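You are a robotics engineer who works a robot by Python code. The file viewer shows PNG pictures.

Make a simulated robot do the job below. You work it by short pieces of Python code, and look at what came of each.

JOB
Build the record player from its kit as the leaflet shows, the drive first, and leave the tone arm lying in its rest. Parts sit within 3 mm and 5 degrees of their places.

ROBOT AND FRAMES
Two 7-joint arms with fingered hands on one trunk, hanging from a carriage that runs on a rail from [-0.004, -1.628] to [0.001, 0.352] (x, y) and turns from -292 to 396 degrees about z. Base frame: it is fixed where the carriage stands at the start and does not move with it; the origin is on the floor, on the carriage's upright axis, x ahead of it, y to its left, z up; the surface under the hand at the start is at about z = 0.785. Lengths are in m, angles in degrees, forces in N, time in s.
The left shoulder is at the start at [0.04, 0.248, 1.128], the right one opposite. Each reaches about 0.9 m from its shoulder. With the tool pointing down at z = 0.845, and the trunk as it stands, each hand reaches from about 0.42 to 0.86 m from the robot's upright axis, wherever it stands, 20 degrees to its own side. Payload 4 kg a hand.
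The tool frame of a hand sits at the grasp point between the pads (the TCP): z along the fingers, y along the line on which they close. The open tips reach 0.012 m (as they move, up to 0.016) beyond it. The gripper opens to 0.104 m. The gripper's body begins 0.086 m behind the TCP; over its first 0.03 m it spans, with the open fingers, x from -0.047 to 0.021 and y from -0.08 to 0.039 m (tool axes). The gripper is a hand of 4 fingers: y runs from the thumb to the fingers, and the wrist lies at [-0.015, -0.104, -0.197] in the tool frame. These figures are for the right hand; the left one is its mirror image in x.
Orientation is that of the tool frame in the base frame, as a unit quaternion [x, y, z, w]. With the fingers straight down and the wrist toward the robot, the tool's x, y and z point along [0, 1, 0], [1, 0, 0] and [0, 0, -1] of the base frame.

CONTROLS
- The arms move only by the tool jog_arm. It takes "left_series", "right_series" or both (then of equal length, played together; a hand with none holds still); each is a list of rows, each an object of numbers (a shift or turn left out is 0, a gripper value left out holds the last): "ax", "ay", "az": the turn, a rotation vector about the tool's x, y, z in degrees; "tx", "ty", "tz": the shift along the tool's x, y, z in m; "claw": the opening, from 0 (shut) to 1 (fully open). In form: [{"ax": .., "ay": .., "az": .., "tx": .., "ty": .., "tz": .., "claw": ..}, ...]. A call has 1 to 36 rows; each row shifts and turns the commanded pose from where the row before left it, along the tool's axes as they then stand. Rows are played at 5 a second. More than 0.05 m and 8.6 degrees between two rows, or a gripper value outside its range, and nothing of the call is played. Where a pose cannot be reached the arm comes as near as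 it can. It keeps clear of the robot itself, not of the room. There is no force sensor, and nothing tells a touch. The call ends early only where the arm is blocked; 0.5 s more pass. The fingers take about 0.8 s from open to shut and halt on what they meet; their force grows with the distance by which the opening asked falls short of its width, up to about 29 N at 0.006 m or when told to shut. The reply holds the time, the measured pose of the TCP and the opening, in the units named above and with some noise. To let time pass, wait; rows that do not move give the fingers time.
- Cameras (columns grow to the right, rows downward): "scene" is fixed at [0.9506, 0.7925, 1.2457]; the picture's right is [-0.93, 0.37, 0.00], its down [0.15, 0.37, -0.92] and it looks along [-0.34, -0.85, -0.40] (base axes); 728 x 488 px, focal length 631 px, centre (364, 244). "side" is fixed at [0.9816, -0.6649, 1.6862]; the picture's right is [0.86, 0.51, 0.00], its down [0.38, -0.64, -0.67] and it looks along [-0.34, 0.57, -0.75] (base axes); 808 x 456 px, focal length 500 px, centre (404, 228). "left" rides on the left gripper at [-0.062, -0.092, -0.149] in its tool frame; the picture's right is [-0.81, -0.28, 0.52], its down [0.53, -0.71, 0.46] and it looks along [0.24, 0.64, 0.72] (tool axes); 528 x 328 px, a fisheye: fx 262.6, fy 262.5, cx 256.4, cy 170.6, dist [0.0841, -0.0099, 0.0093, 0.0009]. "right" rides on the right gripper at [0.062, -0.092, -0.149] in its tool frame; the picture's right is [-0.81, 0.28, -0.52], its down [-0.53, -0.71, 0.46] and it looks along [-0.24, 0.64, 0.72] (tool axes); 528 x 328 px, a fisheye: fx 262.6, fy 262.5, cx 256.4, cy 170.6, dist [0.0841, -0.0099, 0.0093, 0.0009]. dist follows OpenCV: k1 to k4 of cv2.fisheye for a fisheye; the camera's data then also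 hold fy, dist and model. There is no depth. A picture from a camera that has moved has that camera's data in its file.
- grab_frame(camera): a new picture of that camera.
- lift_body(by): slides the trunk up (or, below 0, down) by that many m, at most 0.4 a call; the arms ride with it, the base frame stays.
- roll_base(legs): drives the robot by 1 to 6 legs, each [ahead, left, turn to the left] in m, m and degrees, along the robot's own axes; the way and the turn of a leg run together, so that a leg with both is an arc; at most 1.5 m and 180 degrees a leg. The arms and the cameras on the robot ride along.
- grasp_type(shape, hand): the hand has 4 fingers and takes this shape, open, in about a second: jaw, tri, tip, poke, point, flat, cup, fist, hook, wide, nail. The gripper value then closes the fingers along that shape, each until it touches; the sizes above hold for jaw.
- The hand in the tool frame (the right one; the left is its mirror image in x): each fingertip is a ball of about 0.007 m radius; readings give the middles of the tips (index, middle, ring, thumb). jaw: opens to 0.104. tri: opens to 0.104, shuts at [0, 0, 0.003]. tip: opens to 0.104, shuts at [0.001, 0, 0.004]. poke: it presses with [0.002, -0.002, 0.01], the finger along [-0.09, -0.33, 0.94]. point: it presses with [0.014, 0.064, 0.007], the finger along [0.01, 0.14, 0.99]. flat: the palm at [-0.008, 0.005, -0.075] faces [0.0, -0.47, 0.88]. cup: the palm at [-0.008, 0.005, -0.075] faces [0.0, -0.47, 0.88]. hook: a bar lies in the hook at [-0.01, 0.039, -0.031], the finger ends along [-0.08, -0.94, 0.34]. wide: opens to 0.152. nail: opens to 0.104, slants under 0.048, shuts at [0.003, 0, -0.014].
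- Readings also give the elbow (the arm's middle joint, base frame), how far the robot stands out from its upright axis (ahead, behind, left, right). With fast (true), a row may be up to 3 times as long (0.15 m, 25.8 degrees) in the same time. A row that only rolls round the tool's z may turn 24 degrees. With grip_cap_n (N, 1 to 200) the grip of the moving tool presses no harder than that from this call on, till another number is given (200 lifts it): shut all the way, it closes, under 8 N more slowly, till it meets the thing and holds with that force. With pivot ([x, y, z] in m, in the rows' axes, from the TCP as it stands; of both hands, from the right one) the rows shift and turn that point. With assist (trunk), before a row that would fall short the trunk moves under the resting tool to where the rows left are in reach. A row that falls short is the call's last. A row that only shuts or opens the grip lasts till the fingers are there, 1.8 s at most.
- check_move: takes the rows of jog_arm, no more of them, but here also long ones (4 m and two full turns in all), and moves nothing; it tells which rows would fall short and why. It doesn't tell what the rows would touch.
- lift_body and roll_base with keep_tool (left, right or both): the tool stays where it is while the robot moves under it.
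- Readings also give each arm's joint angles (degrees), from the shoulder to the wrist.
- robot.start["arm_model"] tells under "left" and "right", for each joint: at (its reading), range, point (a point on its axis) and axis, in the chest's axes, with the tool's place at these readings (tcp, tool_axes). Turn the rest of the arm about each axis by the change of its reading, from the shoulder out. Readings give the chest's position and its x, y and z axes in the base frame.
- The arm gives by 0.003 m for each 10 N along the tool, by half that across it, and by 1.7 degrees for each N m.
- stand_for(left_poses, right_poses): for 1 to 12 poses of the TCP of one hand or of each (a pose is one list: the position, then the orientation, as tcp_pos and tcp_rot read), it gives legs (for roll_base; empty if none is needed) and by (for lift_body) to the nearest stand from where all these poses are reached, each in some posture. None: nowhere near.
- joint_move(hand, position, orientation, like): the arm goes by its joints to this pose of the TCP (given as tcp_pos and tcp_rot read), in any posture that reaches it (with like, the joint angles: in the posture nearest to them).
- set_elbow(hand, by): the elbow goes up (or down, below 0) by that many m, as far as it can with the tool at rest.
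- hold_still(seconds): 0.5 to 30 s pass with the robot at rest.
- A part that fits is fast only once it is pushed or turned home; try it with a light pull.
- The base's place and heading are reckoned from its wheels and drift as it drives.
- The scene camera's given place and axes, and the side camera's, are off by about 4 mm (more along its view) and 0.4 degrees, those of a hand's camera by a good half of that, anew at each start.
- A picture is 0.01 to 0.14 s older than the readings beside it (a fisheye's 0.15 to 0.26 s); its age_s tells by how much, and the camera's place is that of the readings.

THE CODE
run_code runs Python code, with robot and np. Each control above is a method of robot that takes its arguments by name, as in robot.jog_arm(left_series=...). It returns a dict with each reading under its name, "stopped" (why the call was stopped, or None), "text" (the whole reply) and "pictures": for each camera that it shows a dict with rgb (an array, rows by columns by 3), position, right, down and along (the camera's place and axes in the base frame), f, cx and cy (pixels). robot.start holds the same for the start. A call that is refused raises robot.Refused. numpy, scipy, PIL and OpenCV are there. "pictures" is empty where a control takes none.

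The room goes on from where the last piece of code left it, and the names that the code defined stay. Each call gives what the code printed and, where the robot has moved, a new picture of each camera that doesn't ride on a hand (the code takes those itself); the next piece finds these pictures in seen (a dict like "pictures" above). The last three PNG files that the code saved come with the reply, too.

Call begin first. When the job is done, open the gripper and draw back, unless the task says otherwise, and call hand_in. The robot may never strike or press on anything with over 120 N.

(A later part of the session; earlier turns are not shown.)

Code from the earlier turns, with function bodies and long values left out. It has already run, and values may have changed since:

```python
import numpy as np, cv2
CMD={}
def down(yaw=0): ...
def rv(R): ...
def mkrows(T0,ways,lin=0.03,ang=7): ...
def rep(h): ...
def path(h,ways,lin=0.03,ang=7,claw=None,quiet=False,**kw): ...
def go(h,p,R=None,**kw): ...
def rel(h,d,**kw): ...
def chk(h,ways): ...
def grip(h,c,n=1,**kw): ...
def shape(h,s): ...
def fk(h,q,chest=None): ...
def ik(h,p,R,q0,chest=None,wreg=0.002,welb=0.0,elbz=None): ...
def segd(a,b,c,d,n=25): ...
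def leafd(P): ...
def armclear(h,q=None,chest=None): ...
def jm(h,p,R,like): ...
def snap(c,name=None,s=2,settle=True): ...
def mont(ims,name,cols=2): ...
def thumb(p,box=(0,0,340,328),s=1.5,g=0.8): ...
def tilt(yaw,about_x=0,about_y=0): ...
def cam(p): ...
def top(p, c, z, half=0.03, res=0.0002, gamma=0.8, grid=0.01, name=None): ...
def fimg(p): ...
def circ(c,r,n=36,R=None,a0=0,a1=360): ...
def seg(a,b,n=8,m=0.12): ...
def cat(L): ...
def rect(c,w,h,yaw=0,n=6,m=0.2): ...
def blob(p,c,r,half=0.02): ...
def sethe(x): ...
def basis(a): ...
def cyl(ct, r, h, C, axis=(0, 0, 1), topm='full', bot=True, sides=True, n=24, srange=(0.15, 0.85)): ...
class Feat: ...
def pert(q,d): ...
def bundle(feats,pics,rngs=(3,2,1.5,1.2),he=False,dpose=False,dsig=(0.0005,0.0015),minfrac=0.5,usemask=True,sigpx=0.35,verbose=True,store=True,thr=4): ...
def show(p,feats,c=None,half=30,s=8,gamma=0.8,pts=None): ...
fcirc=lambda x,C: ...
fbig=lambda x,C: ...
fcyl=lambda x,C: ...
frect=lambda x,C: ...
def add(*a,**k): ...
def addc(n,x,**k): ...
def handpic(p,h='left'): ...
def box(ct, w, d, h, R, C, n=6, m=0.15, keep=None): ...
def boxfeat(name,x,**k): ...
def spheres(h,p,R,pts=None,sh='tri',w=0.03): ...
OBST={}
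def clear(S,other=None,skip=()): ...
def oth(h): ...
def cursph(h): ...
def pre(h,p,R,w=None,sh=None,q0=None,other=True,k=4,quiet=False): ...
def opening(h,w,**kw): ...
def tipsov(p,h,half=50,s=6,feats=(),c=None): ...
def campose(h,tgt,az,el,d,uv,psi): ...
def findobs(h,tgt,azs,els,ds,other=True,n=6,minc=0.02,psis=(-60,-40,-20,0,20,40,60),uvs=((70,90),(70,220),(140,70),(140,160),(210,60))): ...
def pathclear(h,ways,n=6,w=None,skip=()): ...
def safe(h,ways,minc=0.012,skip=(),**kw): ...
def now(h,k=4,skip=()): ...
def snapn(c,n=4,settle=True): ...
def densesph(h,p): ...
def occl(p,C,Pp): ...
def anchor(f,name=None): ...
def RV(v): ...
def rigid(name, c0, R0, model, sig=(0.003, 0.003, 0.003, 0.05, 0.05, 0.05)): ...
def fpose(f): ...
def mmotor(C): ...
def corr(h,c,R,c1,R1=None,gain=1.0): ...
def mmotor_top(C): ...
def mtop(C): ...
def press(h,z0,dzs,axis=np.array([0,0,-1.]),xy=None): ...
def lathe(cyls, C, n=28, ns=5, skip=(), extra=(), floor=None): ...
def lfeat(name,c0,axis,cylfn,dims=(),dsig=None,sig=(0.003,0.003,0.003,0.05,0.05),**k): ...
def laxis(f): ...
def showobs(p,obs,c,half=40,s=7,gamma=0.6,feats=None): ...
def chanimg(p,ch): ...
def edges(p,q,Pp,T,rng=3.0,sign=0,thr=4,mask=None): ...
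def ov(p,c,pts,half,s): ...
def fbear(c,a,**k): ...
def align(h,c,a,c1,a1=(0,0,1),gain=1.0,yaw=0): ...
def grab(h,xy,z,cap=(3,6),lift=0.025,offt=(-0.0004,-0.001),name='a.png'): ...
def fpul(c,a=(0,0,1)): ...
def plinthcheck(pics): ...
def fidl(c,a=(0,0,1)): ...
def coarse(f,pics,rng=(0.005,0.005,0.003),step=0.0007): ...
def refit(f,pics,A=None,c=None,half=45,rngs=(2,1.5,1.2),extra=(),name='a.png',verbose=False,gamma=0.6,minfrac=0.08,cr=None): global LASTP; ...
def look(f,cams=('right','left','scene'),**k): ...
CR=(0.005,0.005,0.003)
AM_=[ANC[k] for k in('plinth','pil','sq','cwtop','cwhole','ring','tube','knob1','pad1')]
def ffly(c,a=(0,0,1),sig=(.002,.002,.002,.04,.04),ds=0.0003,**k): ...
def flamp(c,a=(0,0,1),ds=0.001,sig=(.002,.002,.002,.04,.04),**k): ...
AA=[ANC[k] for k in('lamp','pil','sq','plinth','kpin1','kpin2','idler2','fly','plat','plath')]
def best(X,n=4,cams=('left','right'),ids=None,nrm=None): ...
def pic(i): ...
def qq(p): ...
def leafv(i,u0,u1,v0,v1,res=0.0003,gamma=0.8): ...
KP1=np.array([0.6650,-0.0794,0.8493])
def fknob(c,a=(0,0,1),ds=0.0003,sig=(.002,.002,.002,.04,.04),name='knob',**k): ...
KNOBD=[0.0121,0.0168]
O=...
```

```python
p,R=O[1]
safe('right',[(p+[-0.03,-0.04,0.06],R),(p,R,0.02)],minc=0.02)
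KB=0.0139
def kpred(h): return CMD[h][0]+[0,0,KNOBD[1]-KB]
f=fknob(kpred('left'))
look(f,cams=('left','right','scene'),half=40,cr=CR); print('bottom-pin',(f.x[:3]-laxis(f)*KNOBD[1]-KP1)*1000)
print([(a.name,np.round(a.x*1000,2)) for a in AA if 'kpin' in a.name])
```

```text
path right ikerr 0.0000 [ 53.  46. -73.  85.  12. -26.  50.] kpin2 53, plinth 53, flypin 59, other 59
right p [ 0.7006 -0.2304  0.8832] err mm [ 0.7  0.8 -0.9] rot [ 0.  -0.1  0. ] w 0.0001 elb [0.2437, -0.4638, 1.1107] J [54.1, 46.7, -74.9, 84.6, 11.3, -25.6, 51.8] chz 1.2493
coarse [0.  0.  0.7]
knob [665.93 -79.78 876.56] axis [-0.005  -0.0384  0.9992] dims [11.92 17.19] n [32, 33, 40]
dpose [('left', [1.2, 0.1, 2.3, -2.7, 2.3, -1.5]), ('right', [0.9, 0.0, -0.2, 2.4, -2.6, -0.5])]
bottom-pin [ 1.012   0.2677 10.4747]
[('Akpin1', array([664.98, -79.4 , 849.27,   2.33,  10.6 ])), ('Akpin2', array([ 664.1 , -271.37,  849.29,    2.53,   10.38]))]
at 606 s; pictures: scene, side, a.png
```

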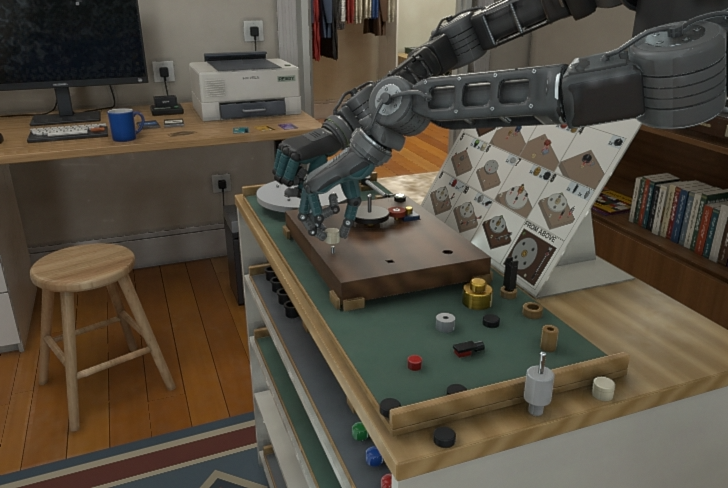

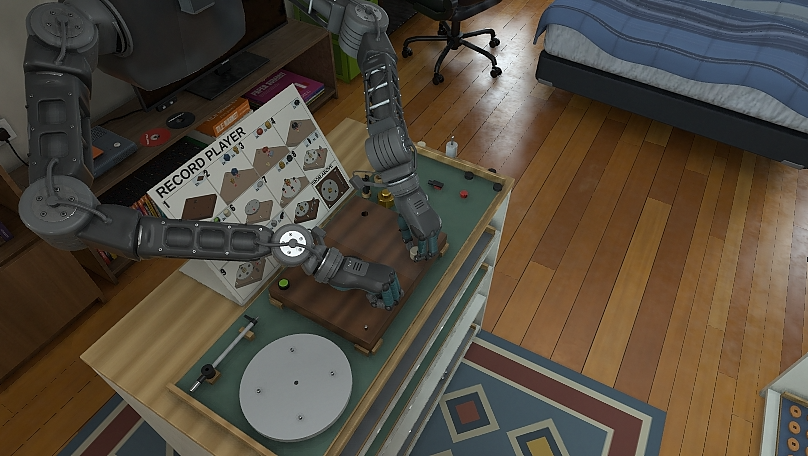

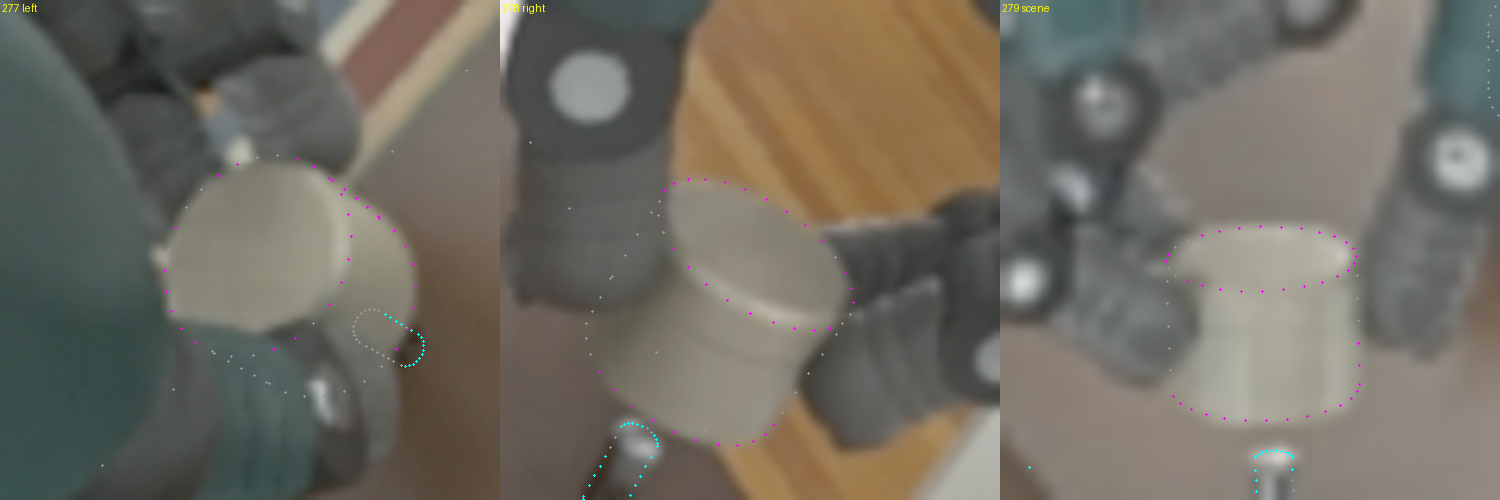

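```python
OCC=[]
def hidden(Pp,C,cyls):
    hid=np.zeros(len(Pp),bool)
    if not cyls: return hid
    d=C-Pp; d/=np.linalg.norm(d,axis=1,keepdims=True); ts=np.arange(0.001,0.25,0.002); X=Pp[:,None]+ts[None,:,None]*d[:,None]
    for x,y,r,z0,z1 in cyls: hid|=((np.hypot(X[...,0]-x,X[...,1]-y)<r)&(X[...,2]>z0)&(X[...,2]<z1)).any(1)
    return hid
def hidew(a):
    if getattr(a,'wr',False): return a
    fn=a.fn; ca={}
    def g(x,C):
        Pp,T=fn(x,C)
        if OCC:
            key=(tuple(np.round(C,3)),tuple(map(tuple,OCC)),len(Pp))
            if key not in ca: ca[key]=hidden(Pp,C,OCC)
            T=T.copy(); T[ca[key]]=0
        return Pp,T
    a.fn=g; a.wr=True; return a
for a in AA+AM_: hidew(a)
def setocc(c,r,h): OCC[:]=[(c[0],c[1],r+0.001,c[2]-h-0.0007,c[2]+0.0007)]
c0=f.x[:3].copy()
d=np.array([-0.0009,0.0,-0.008]); rel('left',d,lin=0.003)
f=fknob(c0+d); setocc(c0+d,*KNOBD)
look(f,cams=('left','right','scene'),half=40); print('bottom-pin',(f.x[:3]-laxis(f)*KNOBD[1]-KP1)*1000)
```

```text
left p [ 0.6637 -0.0804  0.8652] err mm [-0.9 -0.8  0.2] rot [-0.2  0.1  0. ] w 0.0176 elb [0.3437, 0.2286, 1.1358] J [69.7, 2.2, -87.8, 54.7, 47.0, -50.3, 45.1] chz 1.2493
knob [664.8  -80.06 868.09] axis [ 0.0065 -0.0403  0.9992] dims [11.96 17.34] n [32, 38, 36]
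dpose [('left', [1.2, -0.2, 1.2, -3.2, 4.0, -1.9]), ('right', [0.9, -0.1, -0.2, 1.7, -2.2, -0.8])]
bottom-pin [-0.3111  0.0213  2.0066]
at 608 s; pictures: scene, side, a.png
```

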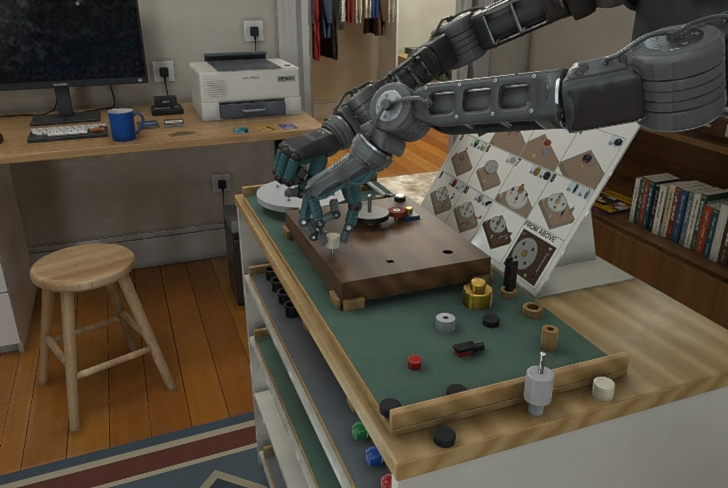

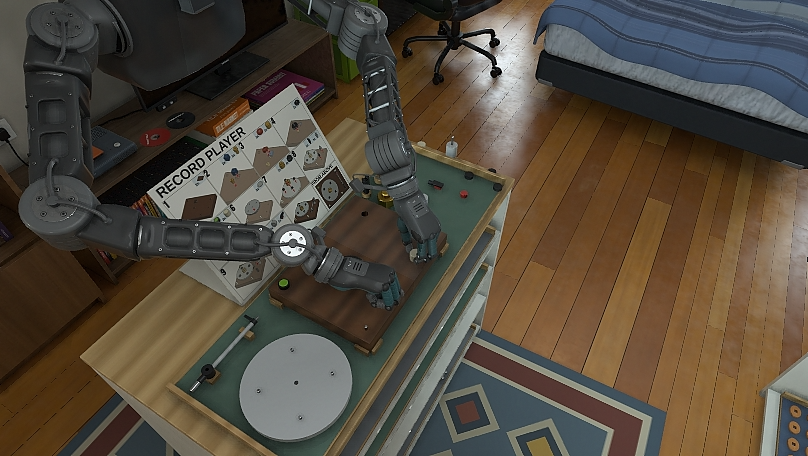

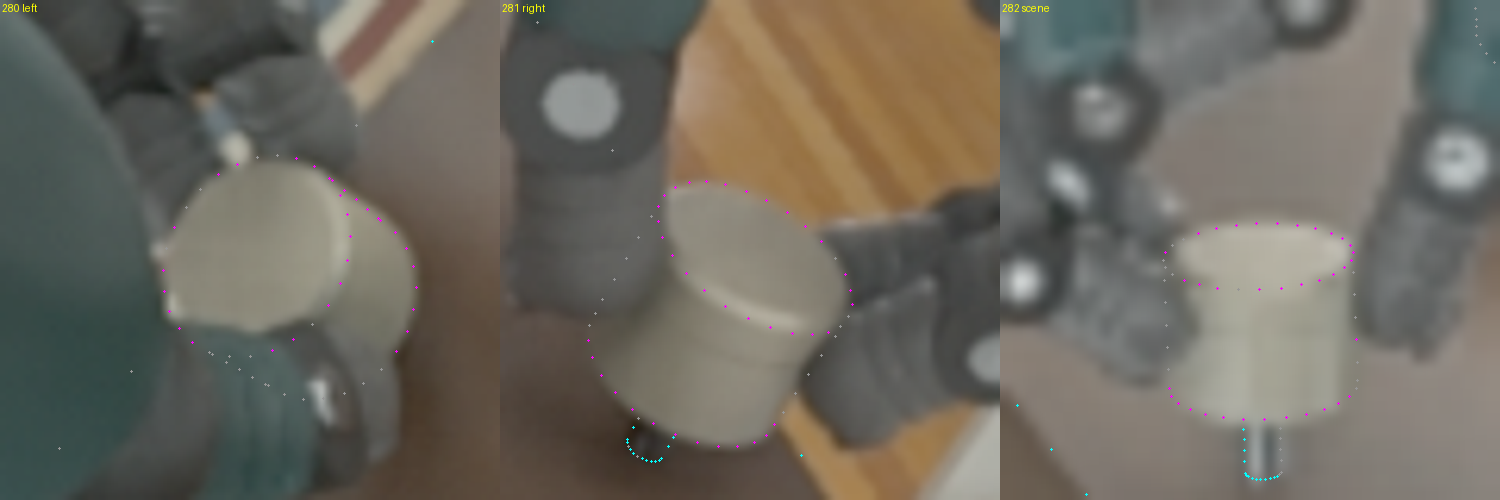

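```python
c0=f.x[:3].copy()
rel('left',[0.0002,0.00015,0],lin=0.001,quiet=True); rel('left',[0,0,-0.007],lin=0.001)
d=np.array([0.0002,0.00015,-0.007]); f=fknob(c0+d); setocc(c0+d,*KNOBD)
look(f,cams=('left','right','scene'),half=40,cr=(0.001,0.001,0.005)); print('bottom-pin',(f.x[:3]-laxis(f)*KNOBD[1]-KP1)*1000)
```

```text
left p [ 0.6658 -0.0808  0.8583] err mm [ 1.  -1.3  0.3] rot [-0.3  0.2 -0.1] w 0.0169 elb [0.3442, 0.2274, 1.1337] J [69.1, 1.8, -87.8, 53.6, 46.8, -49.5, 44.7] chz 1.2492
coarse [0.7 0.7 0. ]
knob [665.85 -78.99 860.78] axis [ 0.0194 -0.0006  0.9998] dims [11.94 17.4 ] n [27, 36, 36]
dpose [('left', [1.1, 0.1, 1.4, -3.5, 5.4, -1.9]), ('right', [1.0, -0.1, -0.1, 1.4, -2.4, -1.0])]
bottom-pin [ 0.5273  0.4177 -5.3208]
at 610 s; pictures: scene, side, a.png
```

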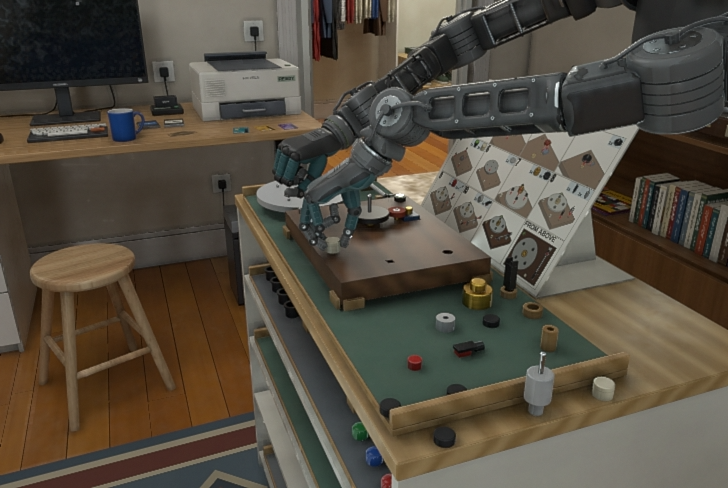

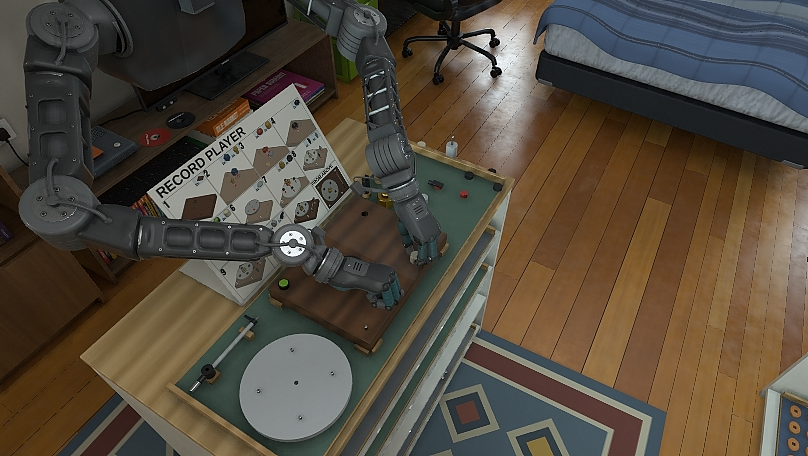

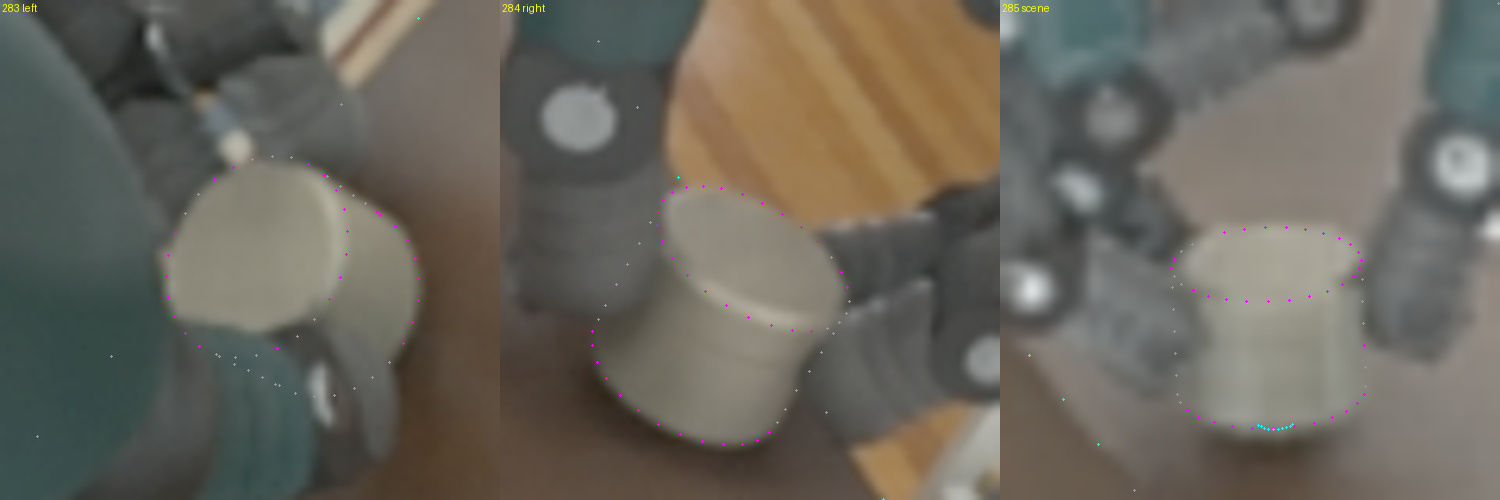

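```python
c0=f.x[:3].copy()
rel('left',[-0.0003,-0.0001,-0.0048],lin=0.001)
opening('left',0.024); opening('left',0.031)
f=fknob(np.r_[KP1[:2],0.8558]); setocc(f.x,*KNOBD)
look(f,cams=('left','right','scene'),half=40,cr=(0.001,0.001,0.003))
rel('left',[0,0,0.028],lin=0.008)
grip('left',0.1,n=3); grip('left',0,n=3,grip_cap_n=8)
zt=f.x[2]
go('left',[KP1[0]-0.0006,KP1[1],zt+0.016],lin=0.005)
press('left',zt+0.012,[0,0.003,0.005,0.007,0.0085])
rel('left',[0,0,0.035],lin=0.006)
f=fknob(np.r_[KP1[:2],0.8558])
look(f,cams=('left','right','scene'),half=40,name='b.png')
```

```text
left p [ 0.6647 -0.0795  0.8554] err mm [0.2 0.1 2.2] rot [-0.1  0.2  0. ] w 0.0166 elb [0.3435, 0.2242, 1.1293] J [68.7, 1.5, -87.9, 53.0, 46.5, -49.1, 44.7] chz 1.2493
left width 0.0238 tips [[-0.0095, 0.0183, 0.004], [0.0087, 0.0185, 0.0036], [0.0248, -0.007, -0.0558], [-0.0003, -0.0203, 0.003]] None
left width 0.0299 tips [[-0.0093, 0.0233, 0.0042], [0.009, 0.0229, 0.0037], [0.0248, -0.007, -0.0558], [-0.0001, -0.0228, 0.0031]] None
coarse [0.7 0.7 0. ]
knob [665.62 -78.53 856.09] axis [-0.0154 -0.012   0.9998] dims [12.13 17.13] n [48, 50, 42]
dpose [('left', [1.0, 0.7, 2.0, -2.9, 6.4, -1.4]), ('right', [1.0, 0.0, 0.0, 3.0, -0.4, -0.4])]
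left p [ 0.666  -0.0802  0.884 ] err mm [ 1.5 -0.6  2.8] rot [-0.2  0.   0. ] w 0.0299 elb [0.3471, 0.2359, 1.1389] J [70.6, 3.1, -86.4, 56.7, 47.2, -52.3, 44.7] chz 1.2493
left width 0.0084 tips [[-0.0086, 0.0119, 0.0036], [0.0087, 0.0122, 0.0033], [0.0248, -0.007, -0.0558], [-0.0005, -0.0118, 0.0027]] None
left width 0.0 tips [[-0.0095, 0.0036, 0.0037], [0.0079, 0.0038, 0.0039], [0.0253, -0.0061, -0.0612], [-0.0006, -0.0044, 0.002]] None
left p [ 0.6666 -0.0798  0.8725] err mm [ 2.2 -0.4  0.4] rot [-0.3  0.2 -0.1] w 0.0 elb [0.3482, 0.2329, 1.139] J [69.8, 2.6, -86.6, 55.5, 46.8, -51.3, 44.5] chz 1.2493
dz 0.0 err [ 1.9 -0.9  2. ] fk [ 2.8 -0.5  2.2] rot [-0.2  0.1 -0. ] tips [[-9.5, 3.6, 3.7], [7.9, 3.8, 3.9], [-0.6, -4.4, 2.0]] w 0.0
dz 3.0 err [ 1.4 -0.7  2.6] fk [ 3.  -0.8  4.2] rot [-0.2  0.1 -0. ] tips [[-9.5, 3.6, 3.7], [7.9, 3.8, 3.9], [0.2, -4.0, 3.1]] w 0.0
dz 5.0 err [ 1.4 -0.7  4.5] fk [ 3.  -0.6  5.4] rot [-0.3  0.1 -0.1] tips [[-9.5, 3.6, 3.7], [7.9, 3.8, 3.9], [0.2, -4.0, 3.1]] w 0.0
dz 7.0 err [ 1.6 -0.8  6.5] fk [ 2.  -0.3  6.9] rot [-0.4 -0.  -0. ] tips [[-8.8, 1.6, 3.7], [7.9, 3.8, 3.9], [0.2, -4.0, 3.1]] w 0.0
dz 8.5 err [ 1.7 -0.9  8. ] fk [2.2 0.3 8.1] rot [-0.4 -0.  -0. ] tips [[-8.8, 1.6, 3.7], [8.0, 2.4, 4.4], [0.2, -4.0, 3.1]] w 0.0
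left p [ 0.6662 -0.0794  0.8958] err mm [1.8 0.  1.2] rot [-0.2  0.1  0. ] w 0.0 elb [0.3477, 0.2394, 1.1509] J [71.7, 3.6, -86.3, 58.0, 48.1, -53.4, 44.9] chz 1.2485
knob [665.36 -79.38 856.03] axis [-0.0149 -0.0114  0.9998] dims [12.02 17.04] n [45, 53, 52]
dpose [('left', [2.2, 0.5, 1.4, -3.5, 3.1, -0.9]), ('right', [1.2, -0.1, -0.2, 1.7, -2.0, -1.6])]
at 627 s; pictures: scene, side, a.png, b.png
```

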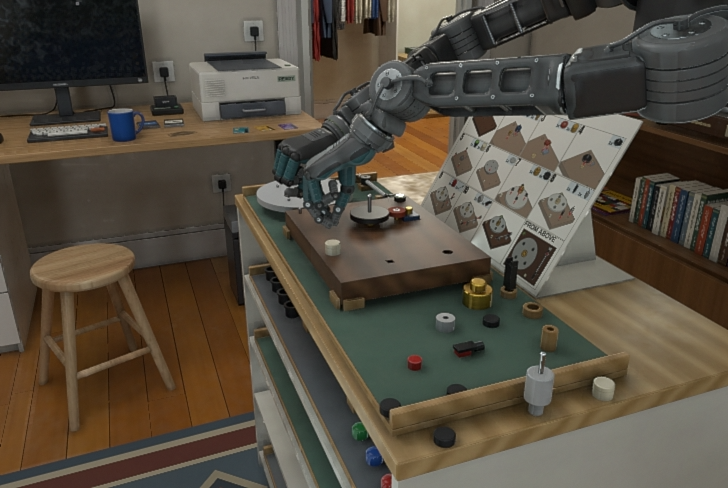

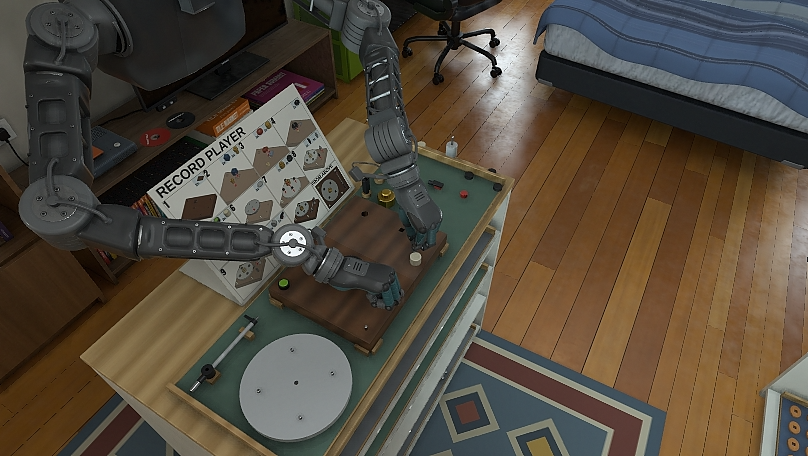

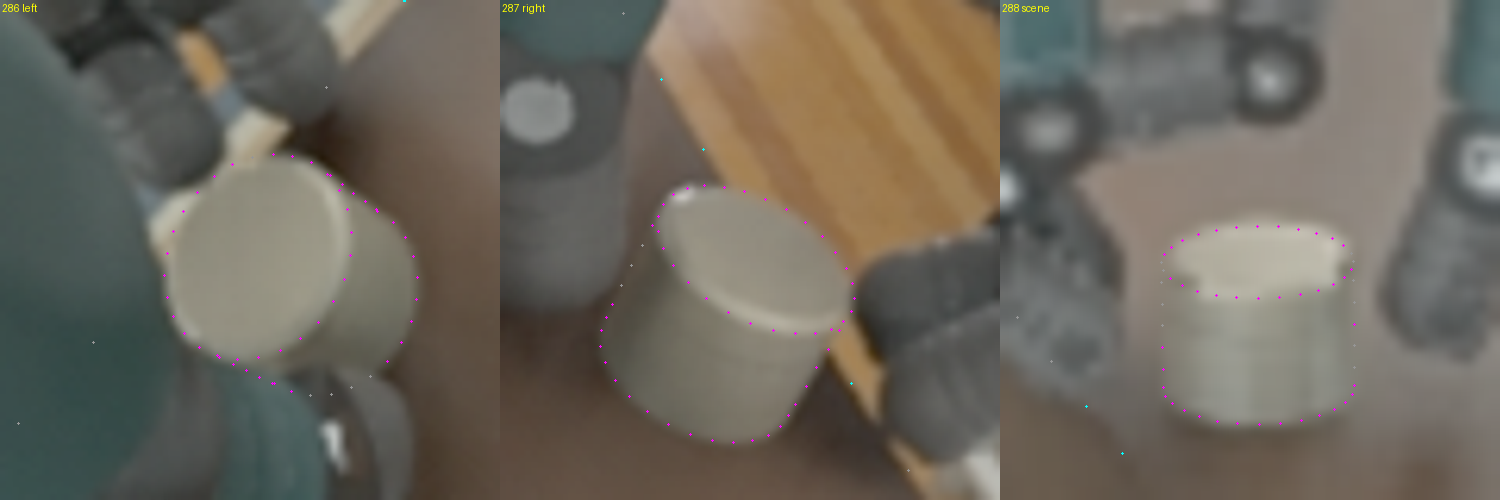

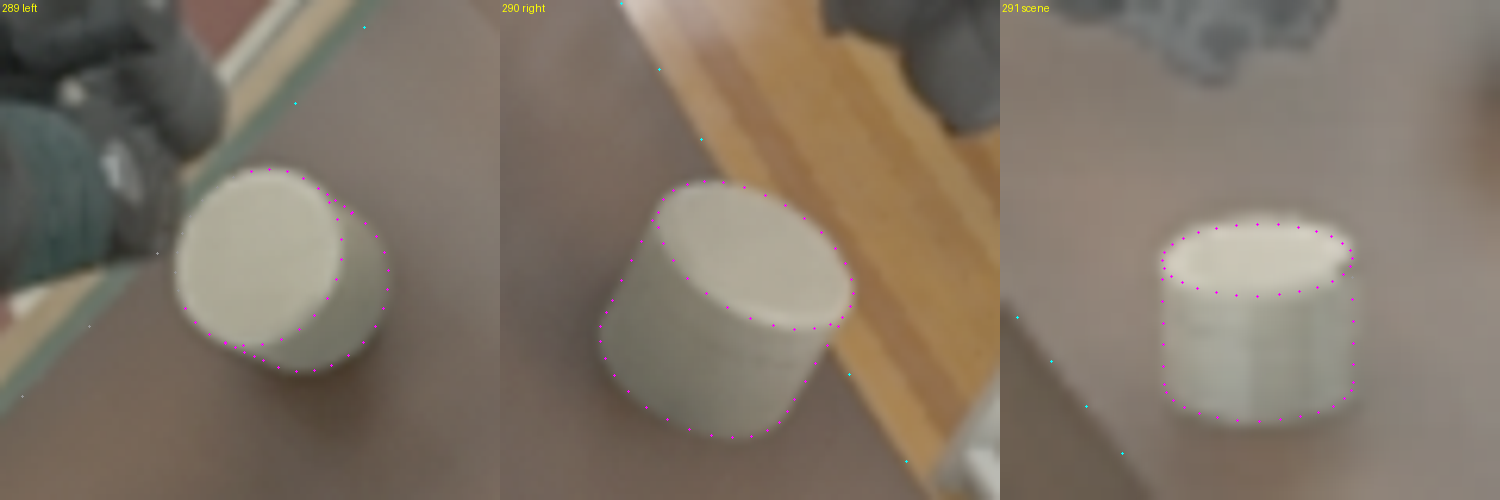

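```python
FK1=f
opening('left',0.02); opening('left',0.032)
go('left',[KP1[0]-0.0005,KP1[1],0.853],lin=0.006)
grip('left',0,n=3,grip_cap_n=2.5)
rel('left',[0,0,0.004],lin=0.001)
f=fknob(np.r_[KP1[:2],0.858]); 
look(f,cams=('right','scene'),half=40,cr=(0.001,0.001,0.004))
rel('left',[0,0,-0.002],lin=0.001)
```

```text
left width 0.0198 tips [[-0.0093, 0.0171, 0.0038], [0.0091, 0.0169, 0.0038], [0.0252, -0.0064, -0.0548], [0.0, -0.0176, 0.0037]] None
left width 0.0314 tips [[-0.009, 0.0225, 0.0041], [0.0091, 0.0233, 0.0042], [0.0252, -0.0064, -0.0548], [0.0001, -0.0242, 0.0026]] None
left p [ 0.6664 -0.0805  0.8546] err mm [ 1.9 -1.1  1.6] rot [-0.2  0.1 -0. ] w 0.0314 elb [0.3414, 0.2241, 1.1299] J [68.2, 1.3, -87.0, 52.7, 46.0, -49.2, 44.2] chz 1.2485
left width 0.0158 tips [[-0.0081, 0.0122, 0.004], [0.0095, 0.0131, 0.0044], [0.0251, -0.0067, -0.0589], [-0.0003, -0.0198, 0.0032]] None
left p [ 0.6668 -0.0806  0.8572] err mm [ 2.3 -1.2  0.2] rot [-0.4  0.3 -0. ] w 0.016 elb [0.3435, 0.2227, 1.1291] J [68.3, 1.4, -86.9, 52.8, 46.0, -49.4, 44.1] chz 1.2485
coarse [ 0.7  0.  -2.1]
knob [665.37 -79.36 855.89] axis [-0.0012 -0.013   0.9999] dims [12.12 16.97] n [32, 35]
dpose [('right', [1.1, -0.1, -0.1, 1.1, -2.5, -0.7])]
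left p [ 0.6666 -0.0806  0.8573] err mm [ 2.1 -1.2  2.3] rot [-0.3 -0.1 -0.1] w 0.0159 elb [0.3417, 0.2254, 1.1316] J [68.3, 1.5, -86.9, 53.1, 45.8, -49.4, 44.3] chz 1.2485
at 636 s; pictures: scene, side, a.png
```

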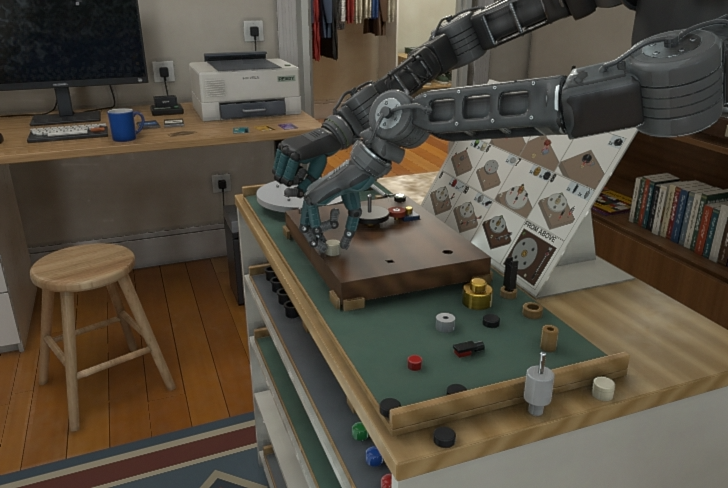

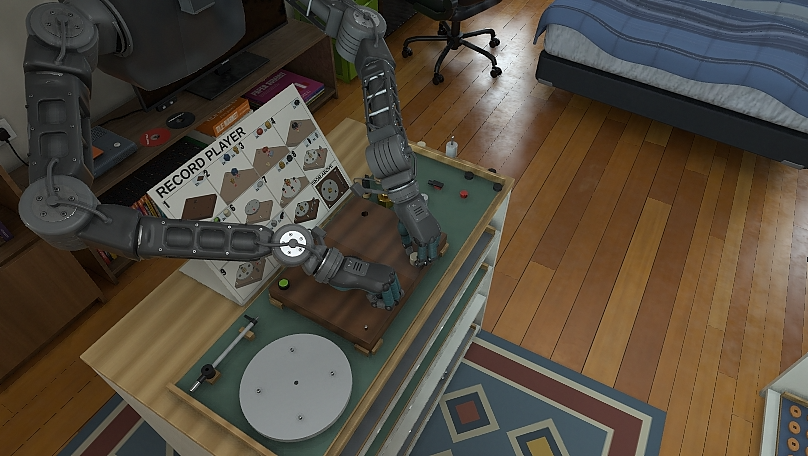

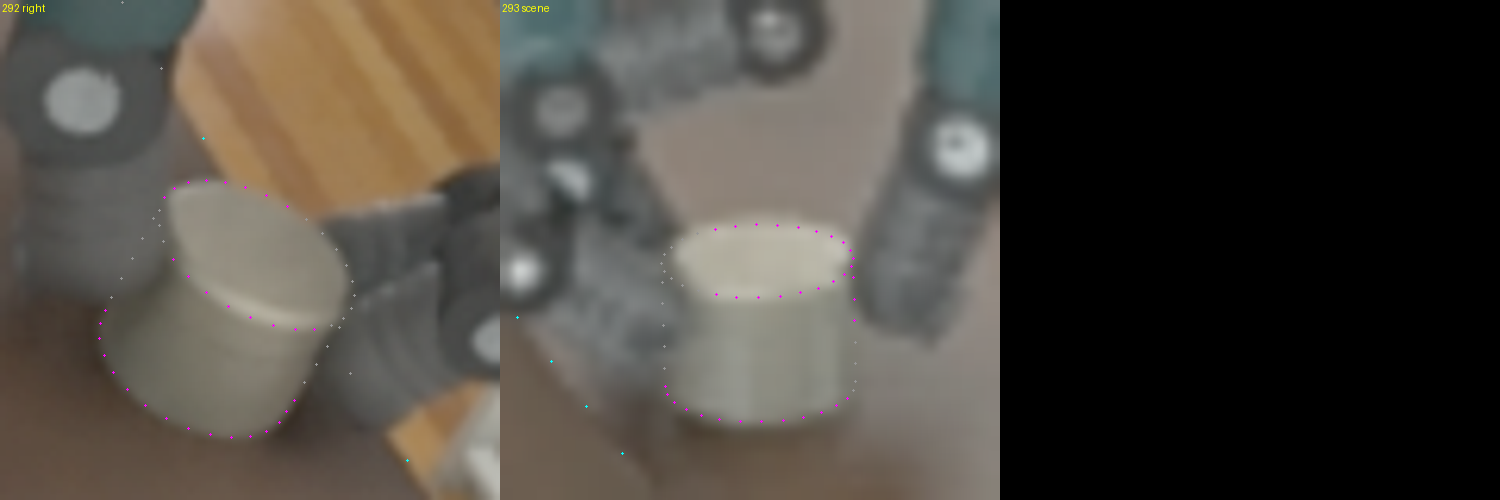

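```python
opening('left',0.024); opening('left',0.032)
rel('left',[0,0,0.05],lin=0.01)
OBST['knobA']=(0.6652,-0.0794,0.012,0.83,0.856); del OBST['kpin1']; OCC[:]=[]
AA[:]=[a for a in AA if a.name!='Akpin1']
g=fknob([0.6653,-0.0794,0.856]); g.x[5:]=[0.01205,0.017]; AA.append(hidew(anchor(g,'AknobA')))
K2=np.array([0.4606,0.3174,0.7995])
for yaw in(0,5,10,15,20): pre('left',K2,down(yaw),w=0.03,k=6)
```

```text
left width 0.0258 tips [[-0.0088, 0.0192, 0.0038], [0.0089, 0.0202, 0.0036], [0.0256, -0.0069, -0.056], [0.0002, -0.0212, 0.0028]] None
left width 0.0324 tips [[-0.0086, 0.0235, 0.0047], [0.0088, 0.0243, 0.0036], [0.025, -0.0066, -0.0545], [0.0005, -0.0241, 0.0033]] None
left p [ 0.6661 -0.0799  0.9076] err mm [ 1.6 -0.5  2.6] rot [-0.2  0.   0. ] w 0.0325 elb [0.3514, 0.2405, 1.155] J [72.5, 4.1, -86.0, 59.1, 48.5, -54.5, 44.8] chz 1.2498
pre left [ 53.  73. -91. 115.  21. -45.  75.] err 0.0000 0.0 | rail 2, knob2 2, table 3, mat 3, pillar 26, pillarpin 38
pre left [ 52.  72. -91. 116.  19. -49.  81.] err 0.0000 0.0 | knob2 2, table 3, rail 5, mat 5, pillar 25, pillarpin 37
pre left [ 52.  71. -91. 116.  18. -53.  86.] err 0.0000 0.0 | knob2 2, table 3, rail 4, mat 7, pillar 24, pillarpin 36
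pre left [ 52.  69. -91. 116.  18. -58.  90.] err 0.0000 0.0 | rail 1, knob2 2, table 3, mat 7, pillar 24, pillarpin 36
pre left [ 52.  68. -90. 116.  18. -62.  94.] err 0.0000 0.0 | rail -1, knob2 2, table 3, mat 5, pillar 25, pillarpin 37
at 640 s; pictures: scene, side
```

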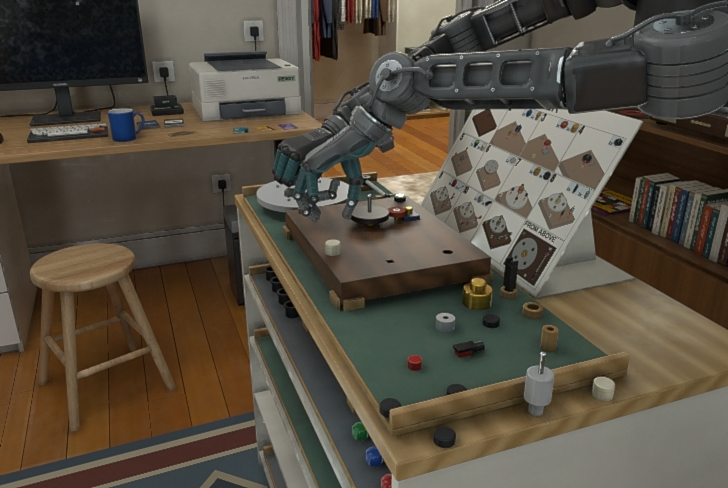

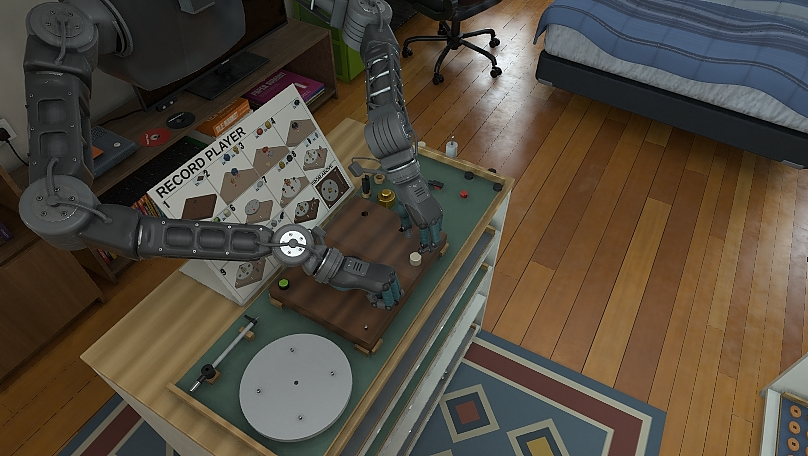

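```python
safe('left',[(np.array([0.62,0.05,0.95]),None),(np.array([0.4606,0.3174,0.95]),down(6))],minc=0.02)
safe('left',[(np.array([0.4606,0.3174,0.87]),None,0.02),(np.array([0.4606,0.3174,0.832]),None,0.01)],minc=0.008)
f=fknob([0.4606,0.3174,0.8023],ds=0.0002,sig=(.002,.002,.0003,.001,.001))
for p in []: pass
look(f,cams=('left','scene'),A=[],half=40)
```

```text
path left ikerr 0.0000 [ 67.  82. -84. 130.  41. -61.  68.] knobA 45, plinth 62, pillarpin 88, other 98
left p [0.4602 0.3178 0.9521] err mm [-0.4  0.4  2.1] rot [-0.2 -0.1  0. ] w 0.0325 elb [0.1103, 0.5701, 1.2192] J [64.4, 82.1, -81.3, 130.8, 41.9, -61.3, 67.7] chz 1.247
path left ikerr 0.0000 [ 54.  74. -88. 120.  24. -52.  78.] rail 14, knob2 21, mat 28, pillar 32
left p [0.461  0.3159 0.8335] err mm [ 0.4 -1.5  1.5] rot [-0.2 -0.   0. ] w 0.0325 elb [0.1352, 0.5528, 1.1831] J [55.6, 74.2, -90.3, 120.3, 23.6, -52.2, 78.8] chz 1.2483
knob [459.71 317.32 801.74] axis [0.     0.0002 1.    ] dims [11.85 16.88] n [38, 45]
dpose []
at 646 s; pictures: scene, side, a.png
```

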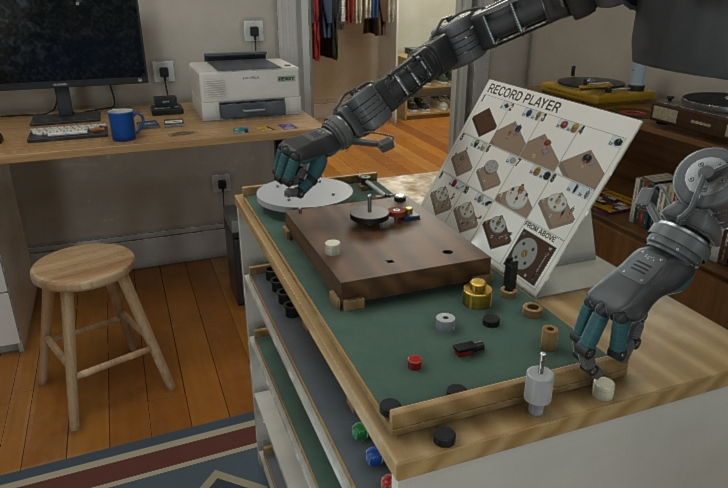

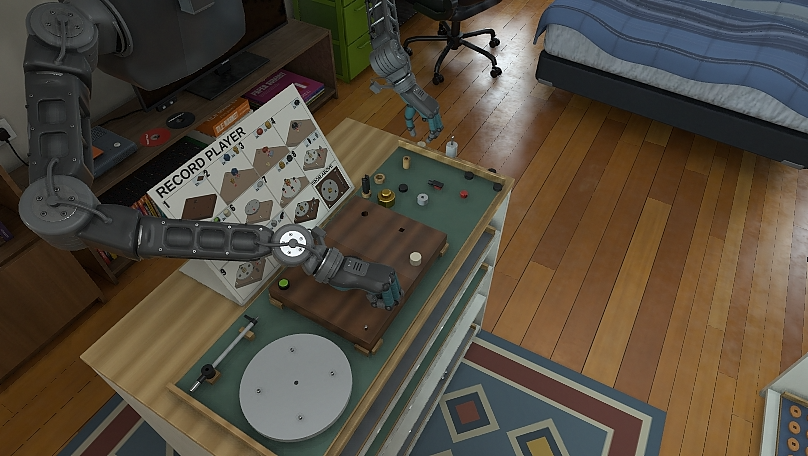

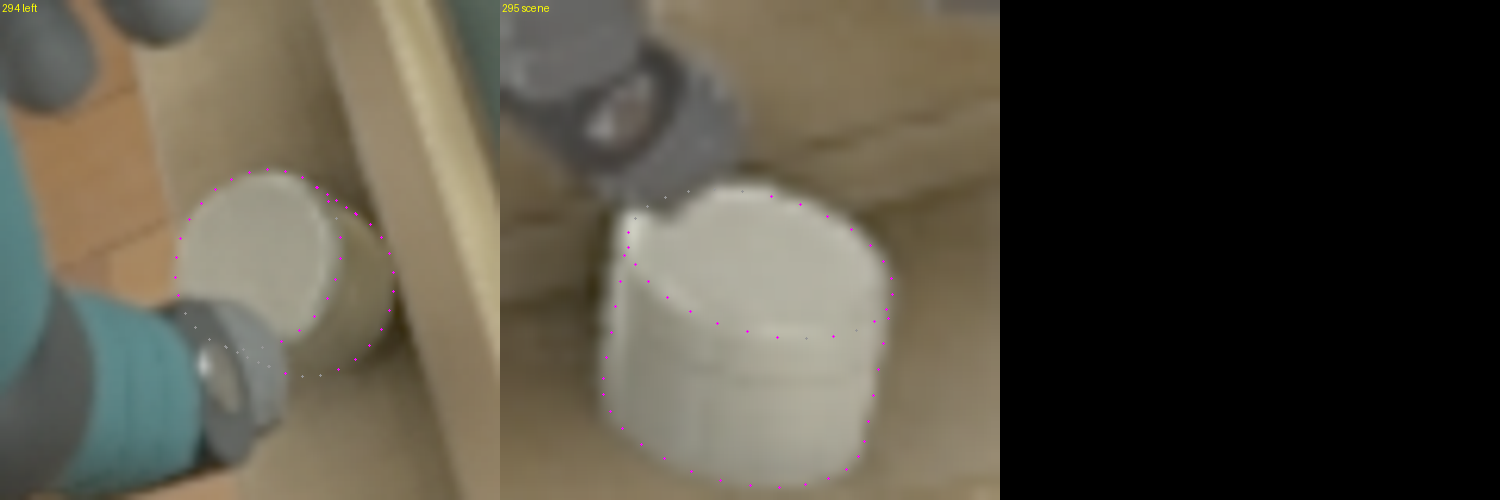

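```python
del OBST['knob2']
grab('left',(0.4597,0.3176),0.7992,cap=(3,8),lift=0.035,offt=(0.0003,-0.001))
```

```text
left p [0.4616 0.3151 0.8006] err mm [ 0.9 -2.3  1.4] rot [-0.2 -0.   0. ] w 0.0325 elb [0.1463, 0.5424, 1.1718] J [52.4, 71.5, -91.0, 116.2, 19.2, -49.9, 81.6] chz 1.2483
left width 0.0171 tips [[-0.009, 0.0141, 0.0034], [0.0075, 0.0144, 0.0034], [0.0253, -0.0068, -0.0591], [0.0007, -0.0177, 0.0037]] None
left width 0.0154 tips [[-0.008, 0.0131, 0.0044], [0.0093, 0.0153, 0.0039], [0.0248, -0.0039, -0.0655], [0.0007, -0.0177, 0.0037]] None
left p [0.4597 0.3165 0.8361] err mm [-1.  -0.9  1.9] rot [-0.2 -0.   0. ] w 0.0153 elb [0.1336, 0.5553, 1.1822] J [54.7, 74.5, -89.0, 120.6, 23.9, -52.4, 78.3] chz 1.2483
0.0153 [[-0.008, 0.0131, 0.0044], [0.0093, 0.0153, 0.0039], [0.0248, -0.0039, -0.0655], [0.0007, -0.0177, 0.0037]]
at 654 s; pictures: scene, side, a.png
```

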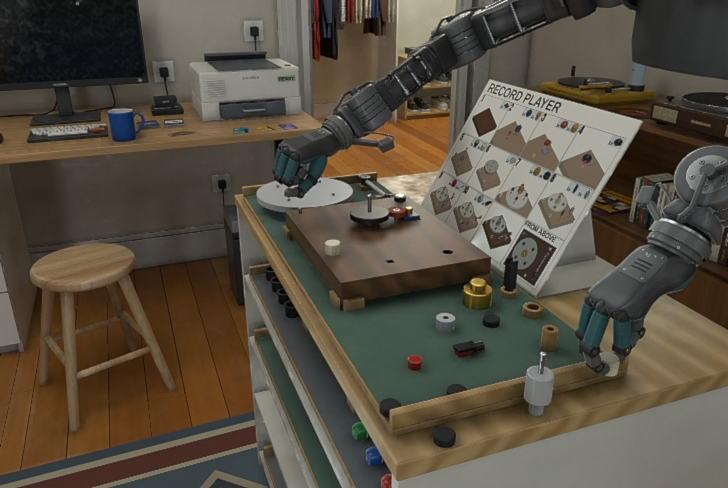

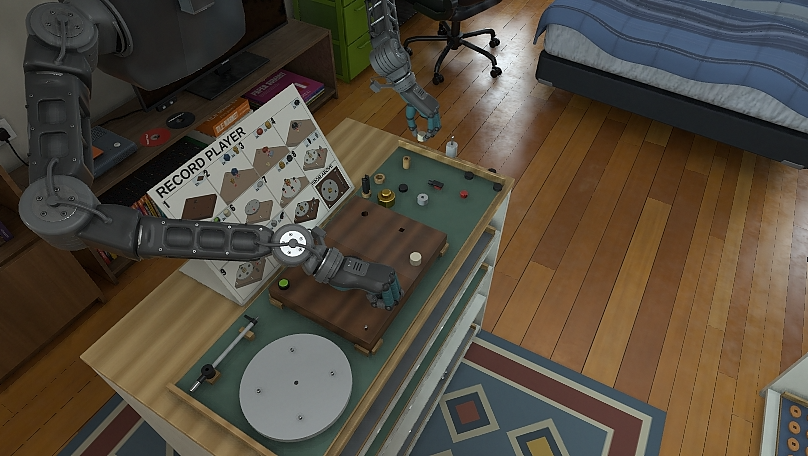

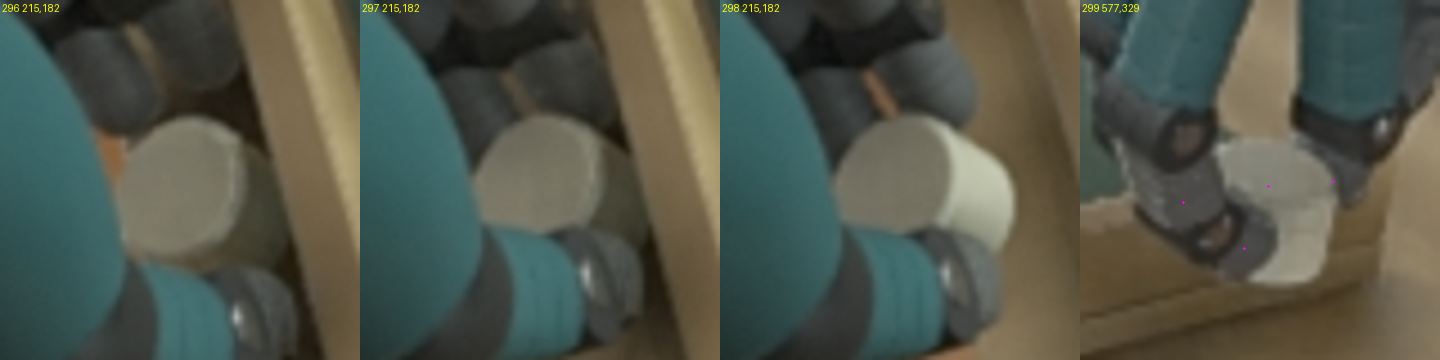

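```python
RLY=np.array([0.632,-0.135,0.8522])
safe('right',[(CMD['right'][0]+[-0.02,-0.05,0.07],None),(np.array([0.62,-0.38,0.98]),down(10))],minc=0.02)
shape('right','tri'); opening('right',0.06); opening('right',0.04)
for yaw in(0,10,20): pre('right',RLY,down(yaw),w=0.032,k=6)
path('left',[(np.r_[CMD['left'][0][:2],0.90],None,0.012)])
safe('left',[(np.array([0.55,0.15,0.90]),down(-8)),(np.r_[RLY[:2],0.895],down(-25))],lin=0.014,ang=3,minc=0.015)
pre('left',RLY,down(-25),w=0.032,k=6)
```

```text
path right ikerr 0.0000 [ 74.  67. -81.  93.  72. -50.  20.] kpin2 62, plinth 65, leaf 70, flypin 73
right p [ 0.6206 -0.3803  0.9802] err mm [ 0.6 -0.3  0.2] rot [0.4 0.1 0.2] w 0.0001 elb [0.192, -0.5334, 1.2147] J [74.9, 66.8, -81.5, 91.8, 72.7, -49.1, 19.4] chz 1.2483
right tri 0.0954 [[0.0085, 0.0519, 0.0048], [-0.009, 0.0506, 0.0049], [-0.0257, -0.0077, -0.0554], [0.0023, -0.0552, 0.0024]] None
right width 0.0608 tips [[0.0092, 0.0382, 0.0041], [-0.0092, 0.0373, 0.0042], [-0.0249, -0.0074, -0.0552], [-0.0003, -0.0385, 0.0032]] None
right width 0.0404 tips [[0.0087, 0.0274, 0.0041], [-0.0092, 0.027, 0.004], [-0.0249, -0.0074, -0.0552], [0.0007, -0.0278, 0.0027]] None
pre right [ 64.  35. -85.  86.  35. -60.  65.] err 0.0000 0.0 | plinth 2, fly 12, knobA 26, flypin 33, bearing 38, leaf 44
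pre right [ 64.  36. -85.  86.  40. -53.  54.] err 0.0000 0.0 | plinth 2, fly 8, knobA 20, flypin 28, bearing 34, mat 45
pre right [ 65.  38. -86.  85.  48. -47.  40.] err 0.0000 0.0 | plinth 2, fly 6, knobA 15, flypin 24, bearing 32, mat 45
left p [0.4608 0.3172 0.9005] err mm [ 0.1 -0.2  0.5] rot [-0.2 -0.   0. ] w 0.0149 elb [0.1222, 0.5624, 1.2043] J [59.2, 79.1, -84.4, 127.1, 33.6, -57.3, 72.1] chz 1.2483
path left ikerr 0.0000 [ 70.  -1. -85.  59.  45. -55.  44.] knobA 33, fly 43, plinth 45, pillarpin 59
left p [ 0.6342 -0.1361  0.8975] err mm [ 2.2 -1.1  2.5] rot [ 0.1 -0.2  0.3] w 0.0165 elb [0.3476, 0.2102, 1.1461] J [71.1, -1.7, -87.0, 57.7, 46.4, -54.2, 45.3] chz 1.2519
pre left [ 67.  -3. -89.  53.  45. -49.  45.] err 0.0000 0.0 | plinth 2, fly 25, knobA 27, mat 45, bearing 50, flypin 51
at 669 s; pictures: scene, side
```

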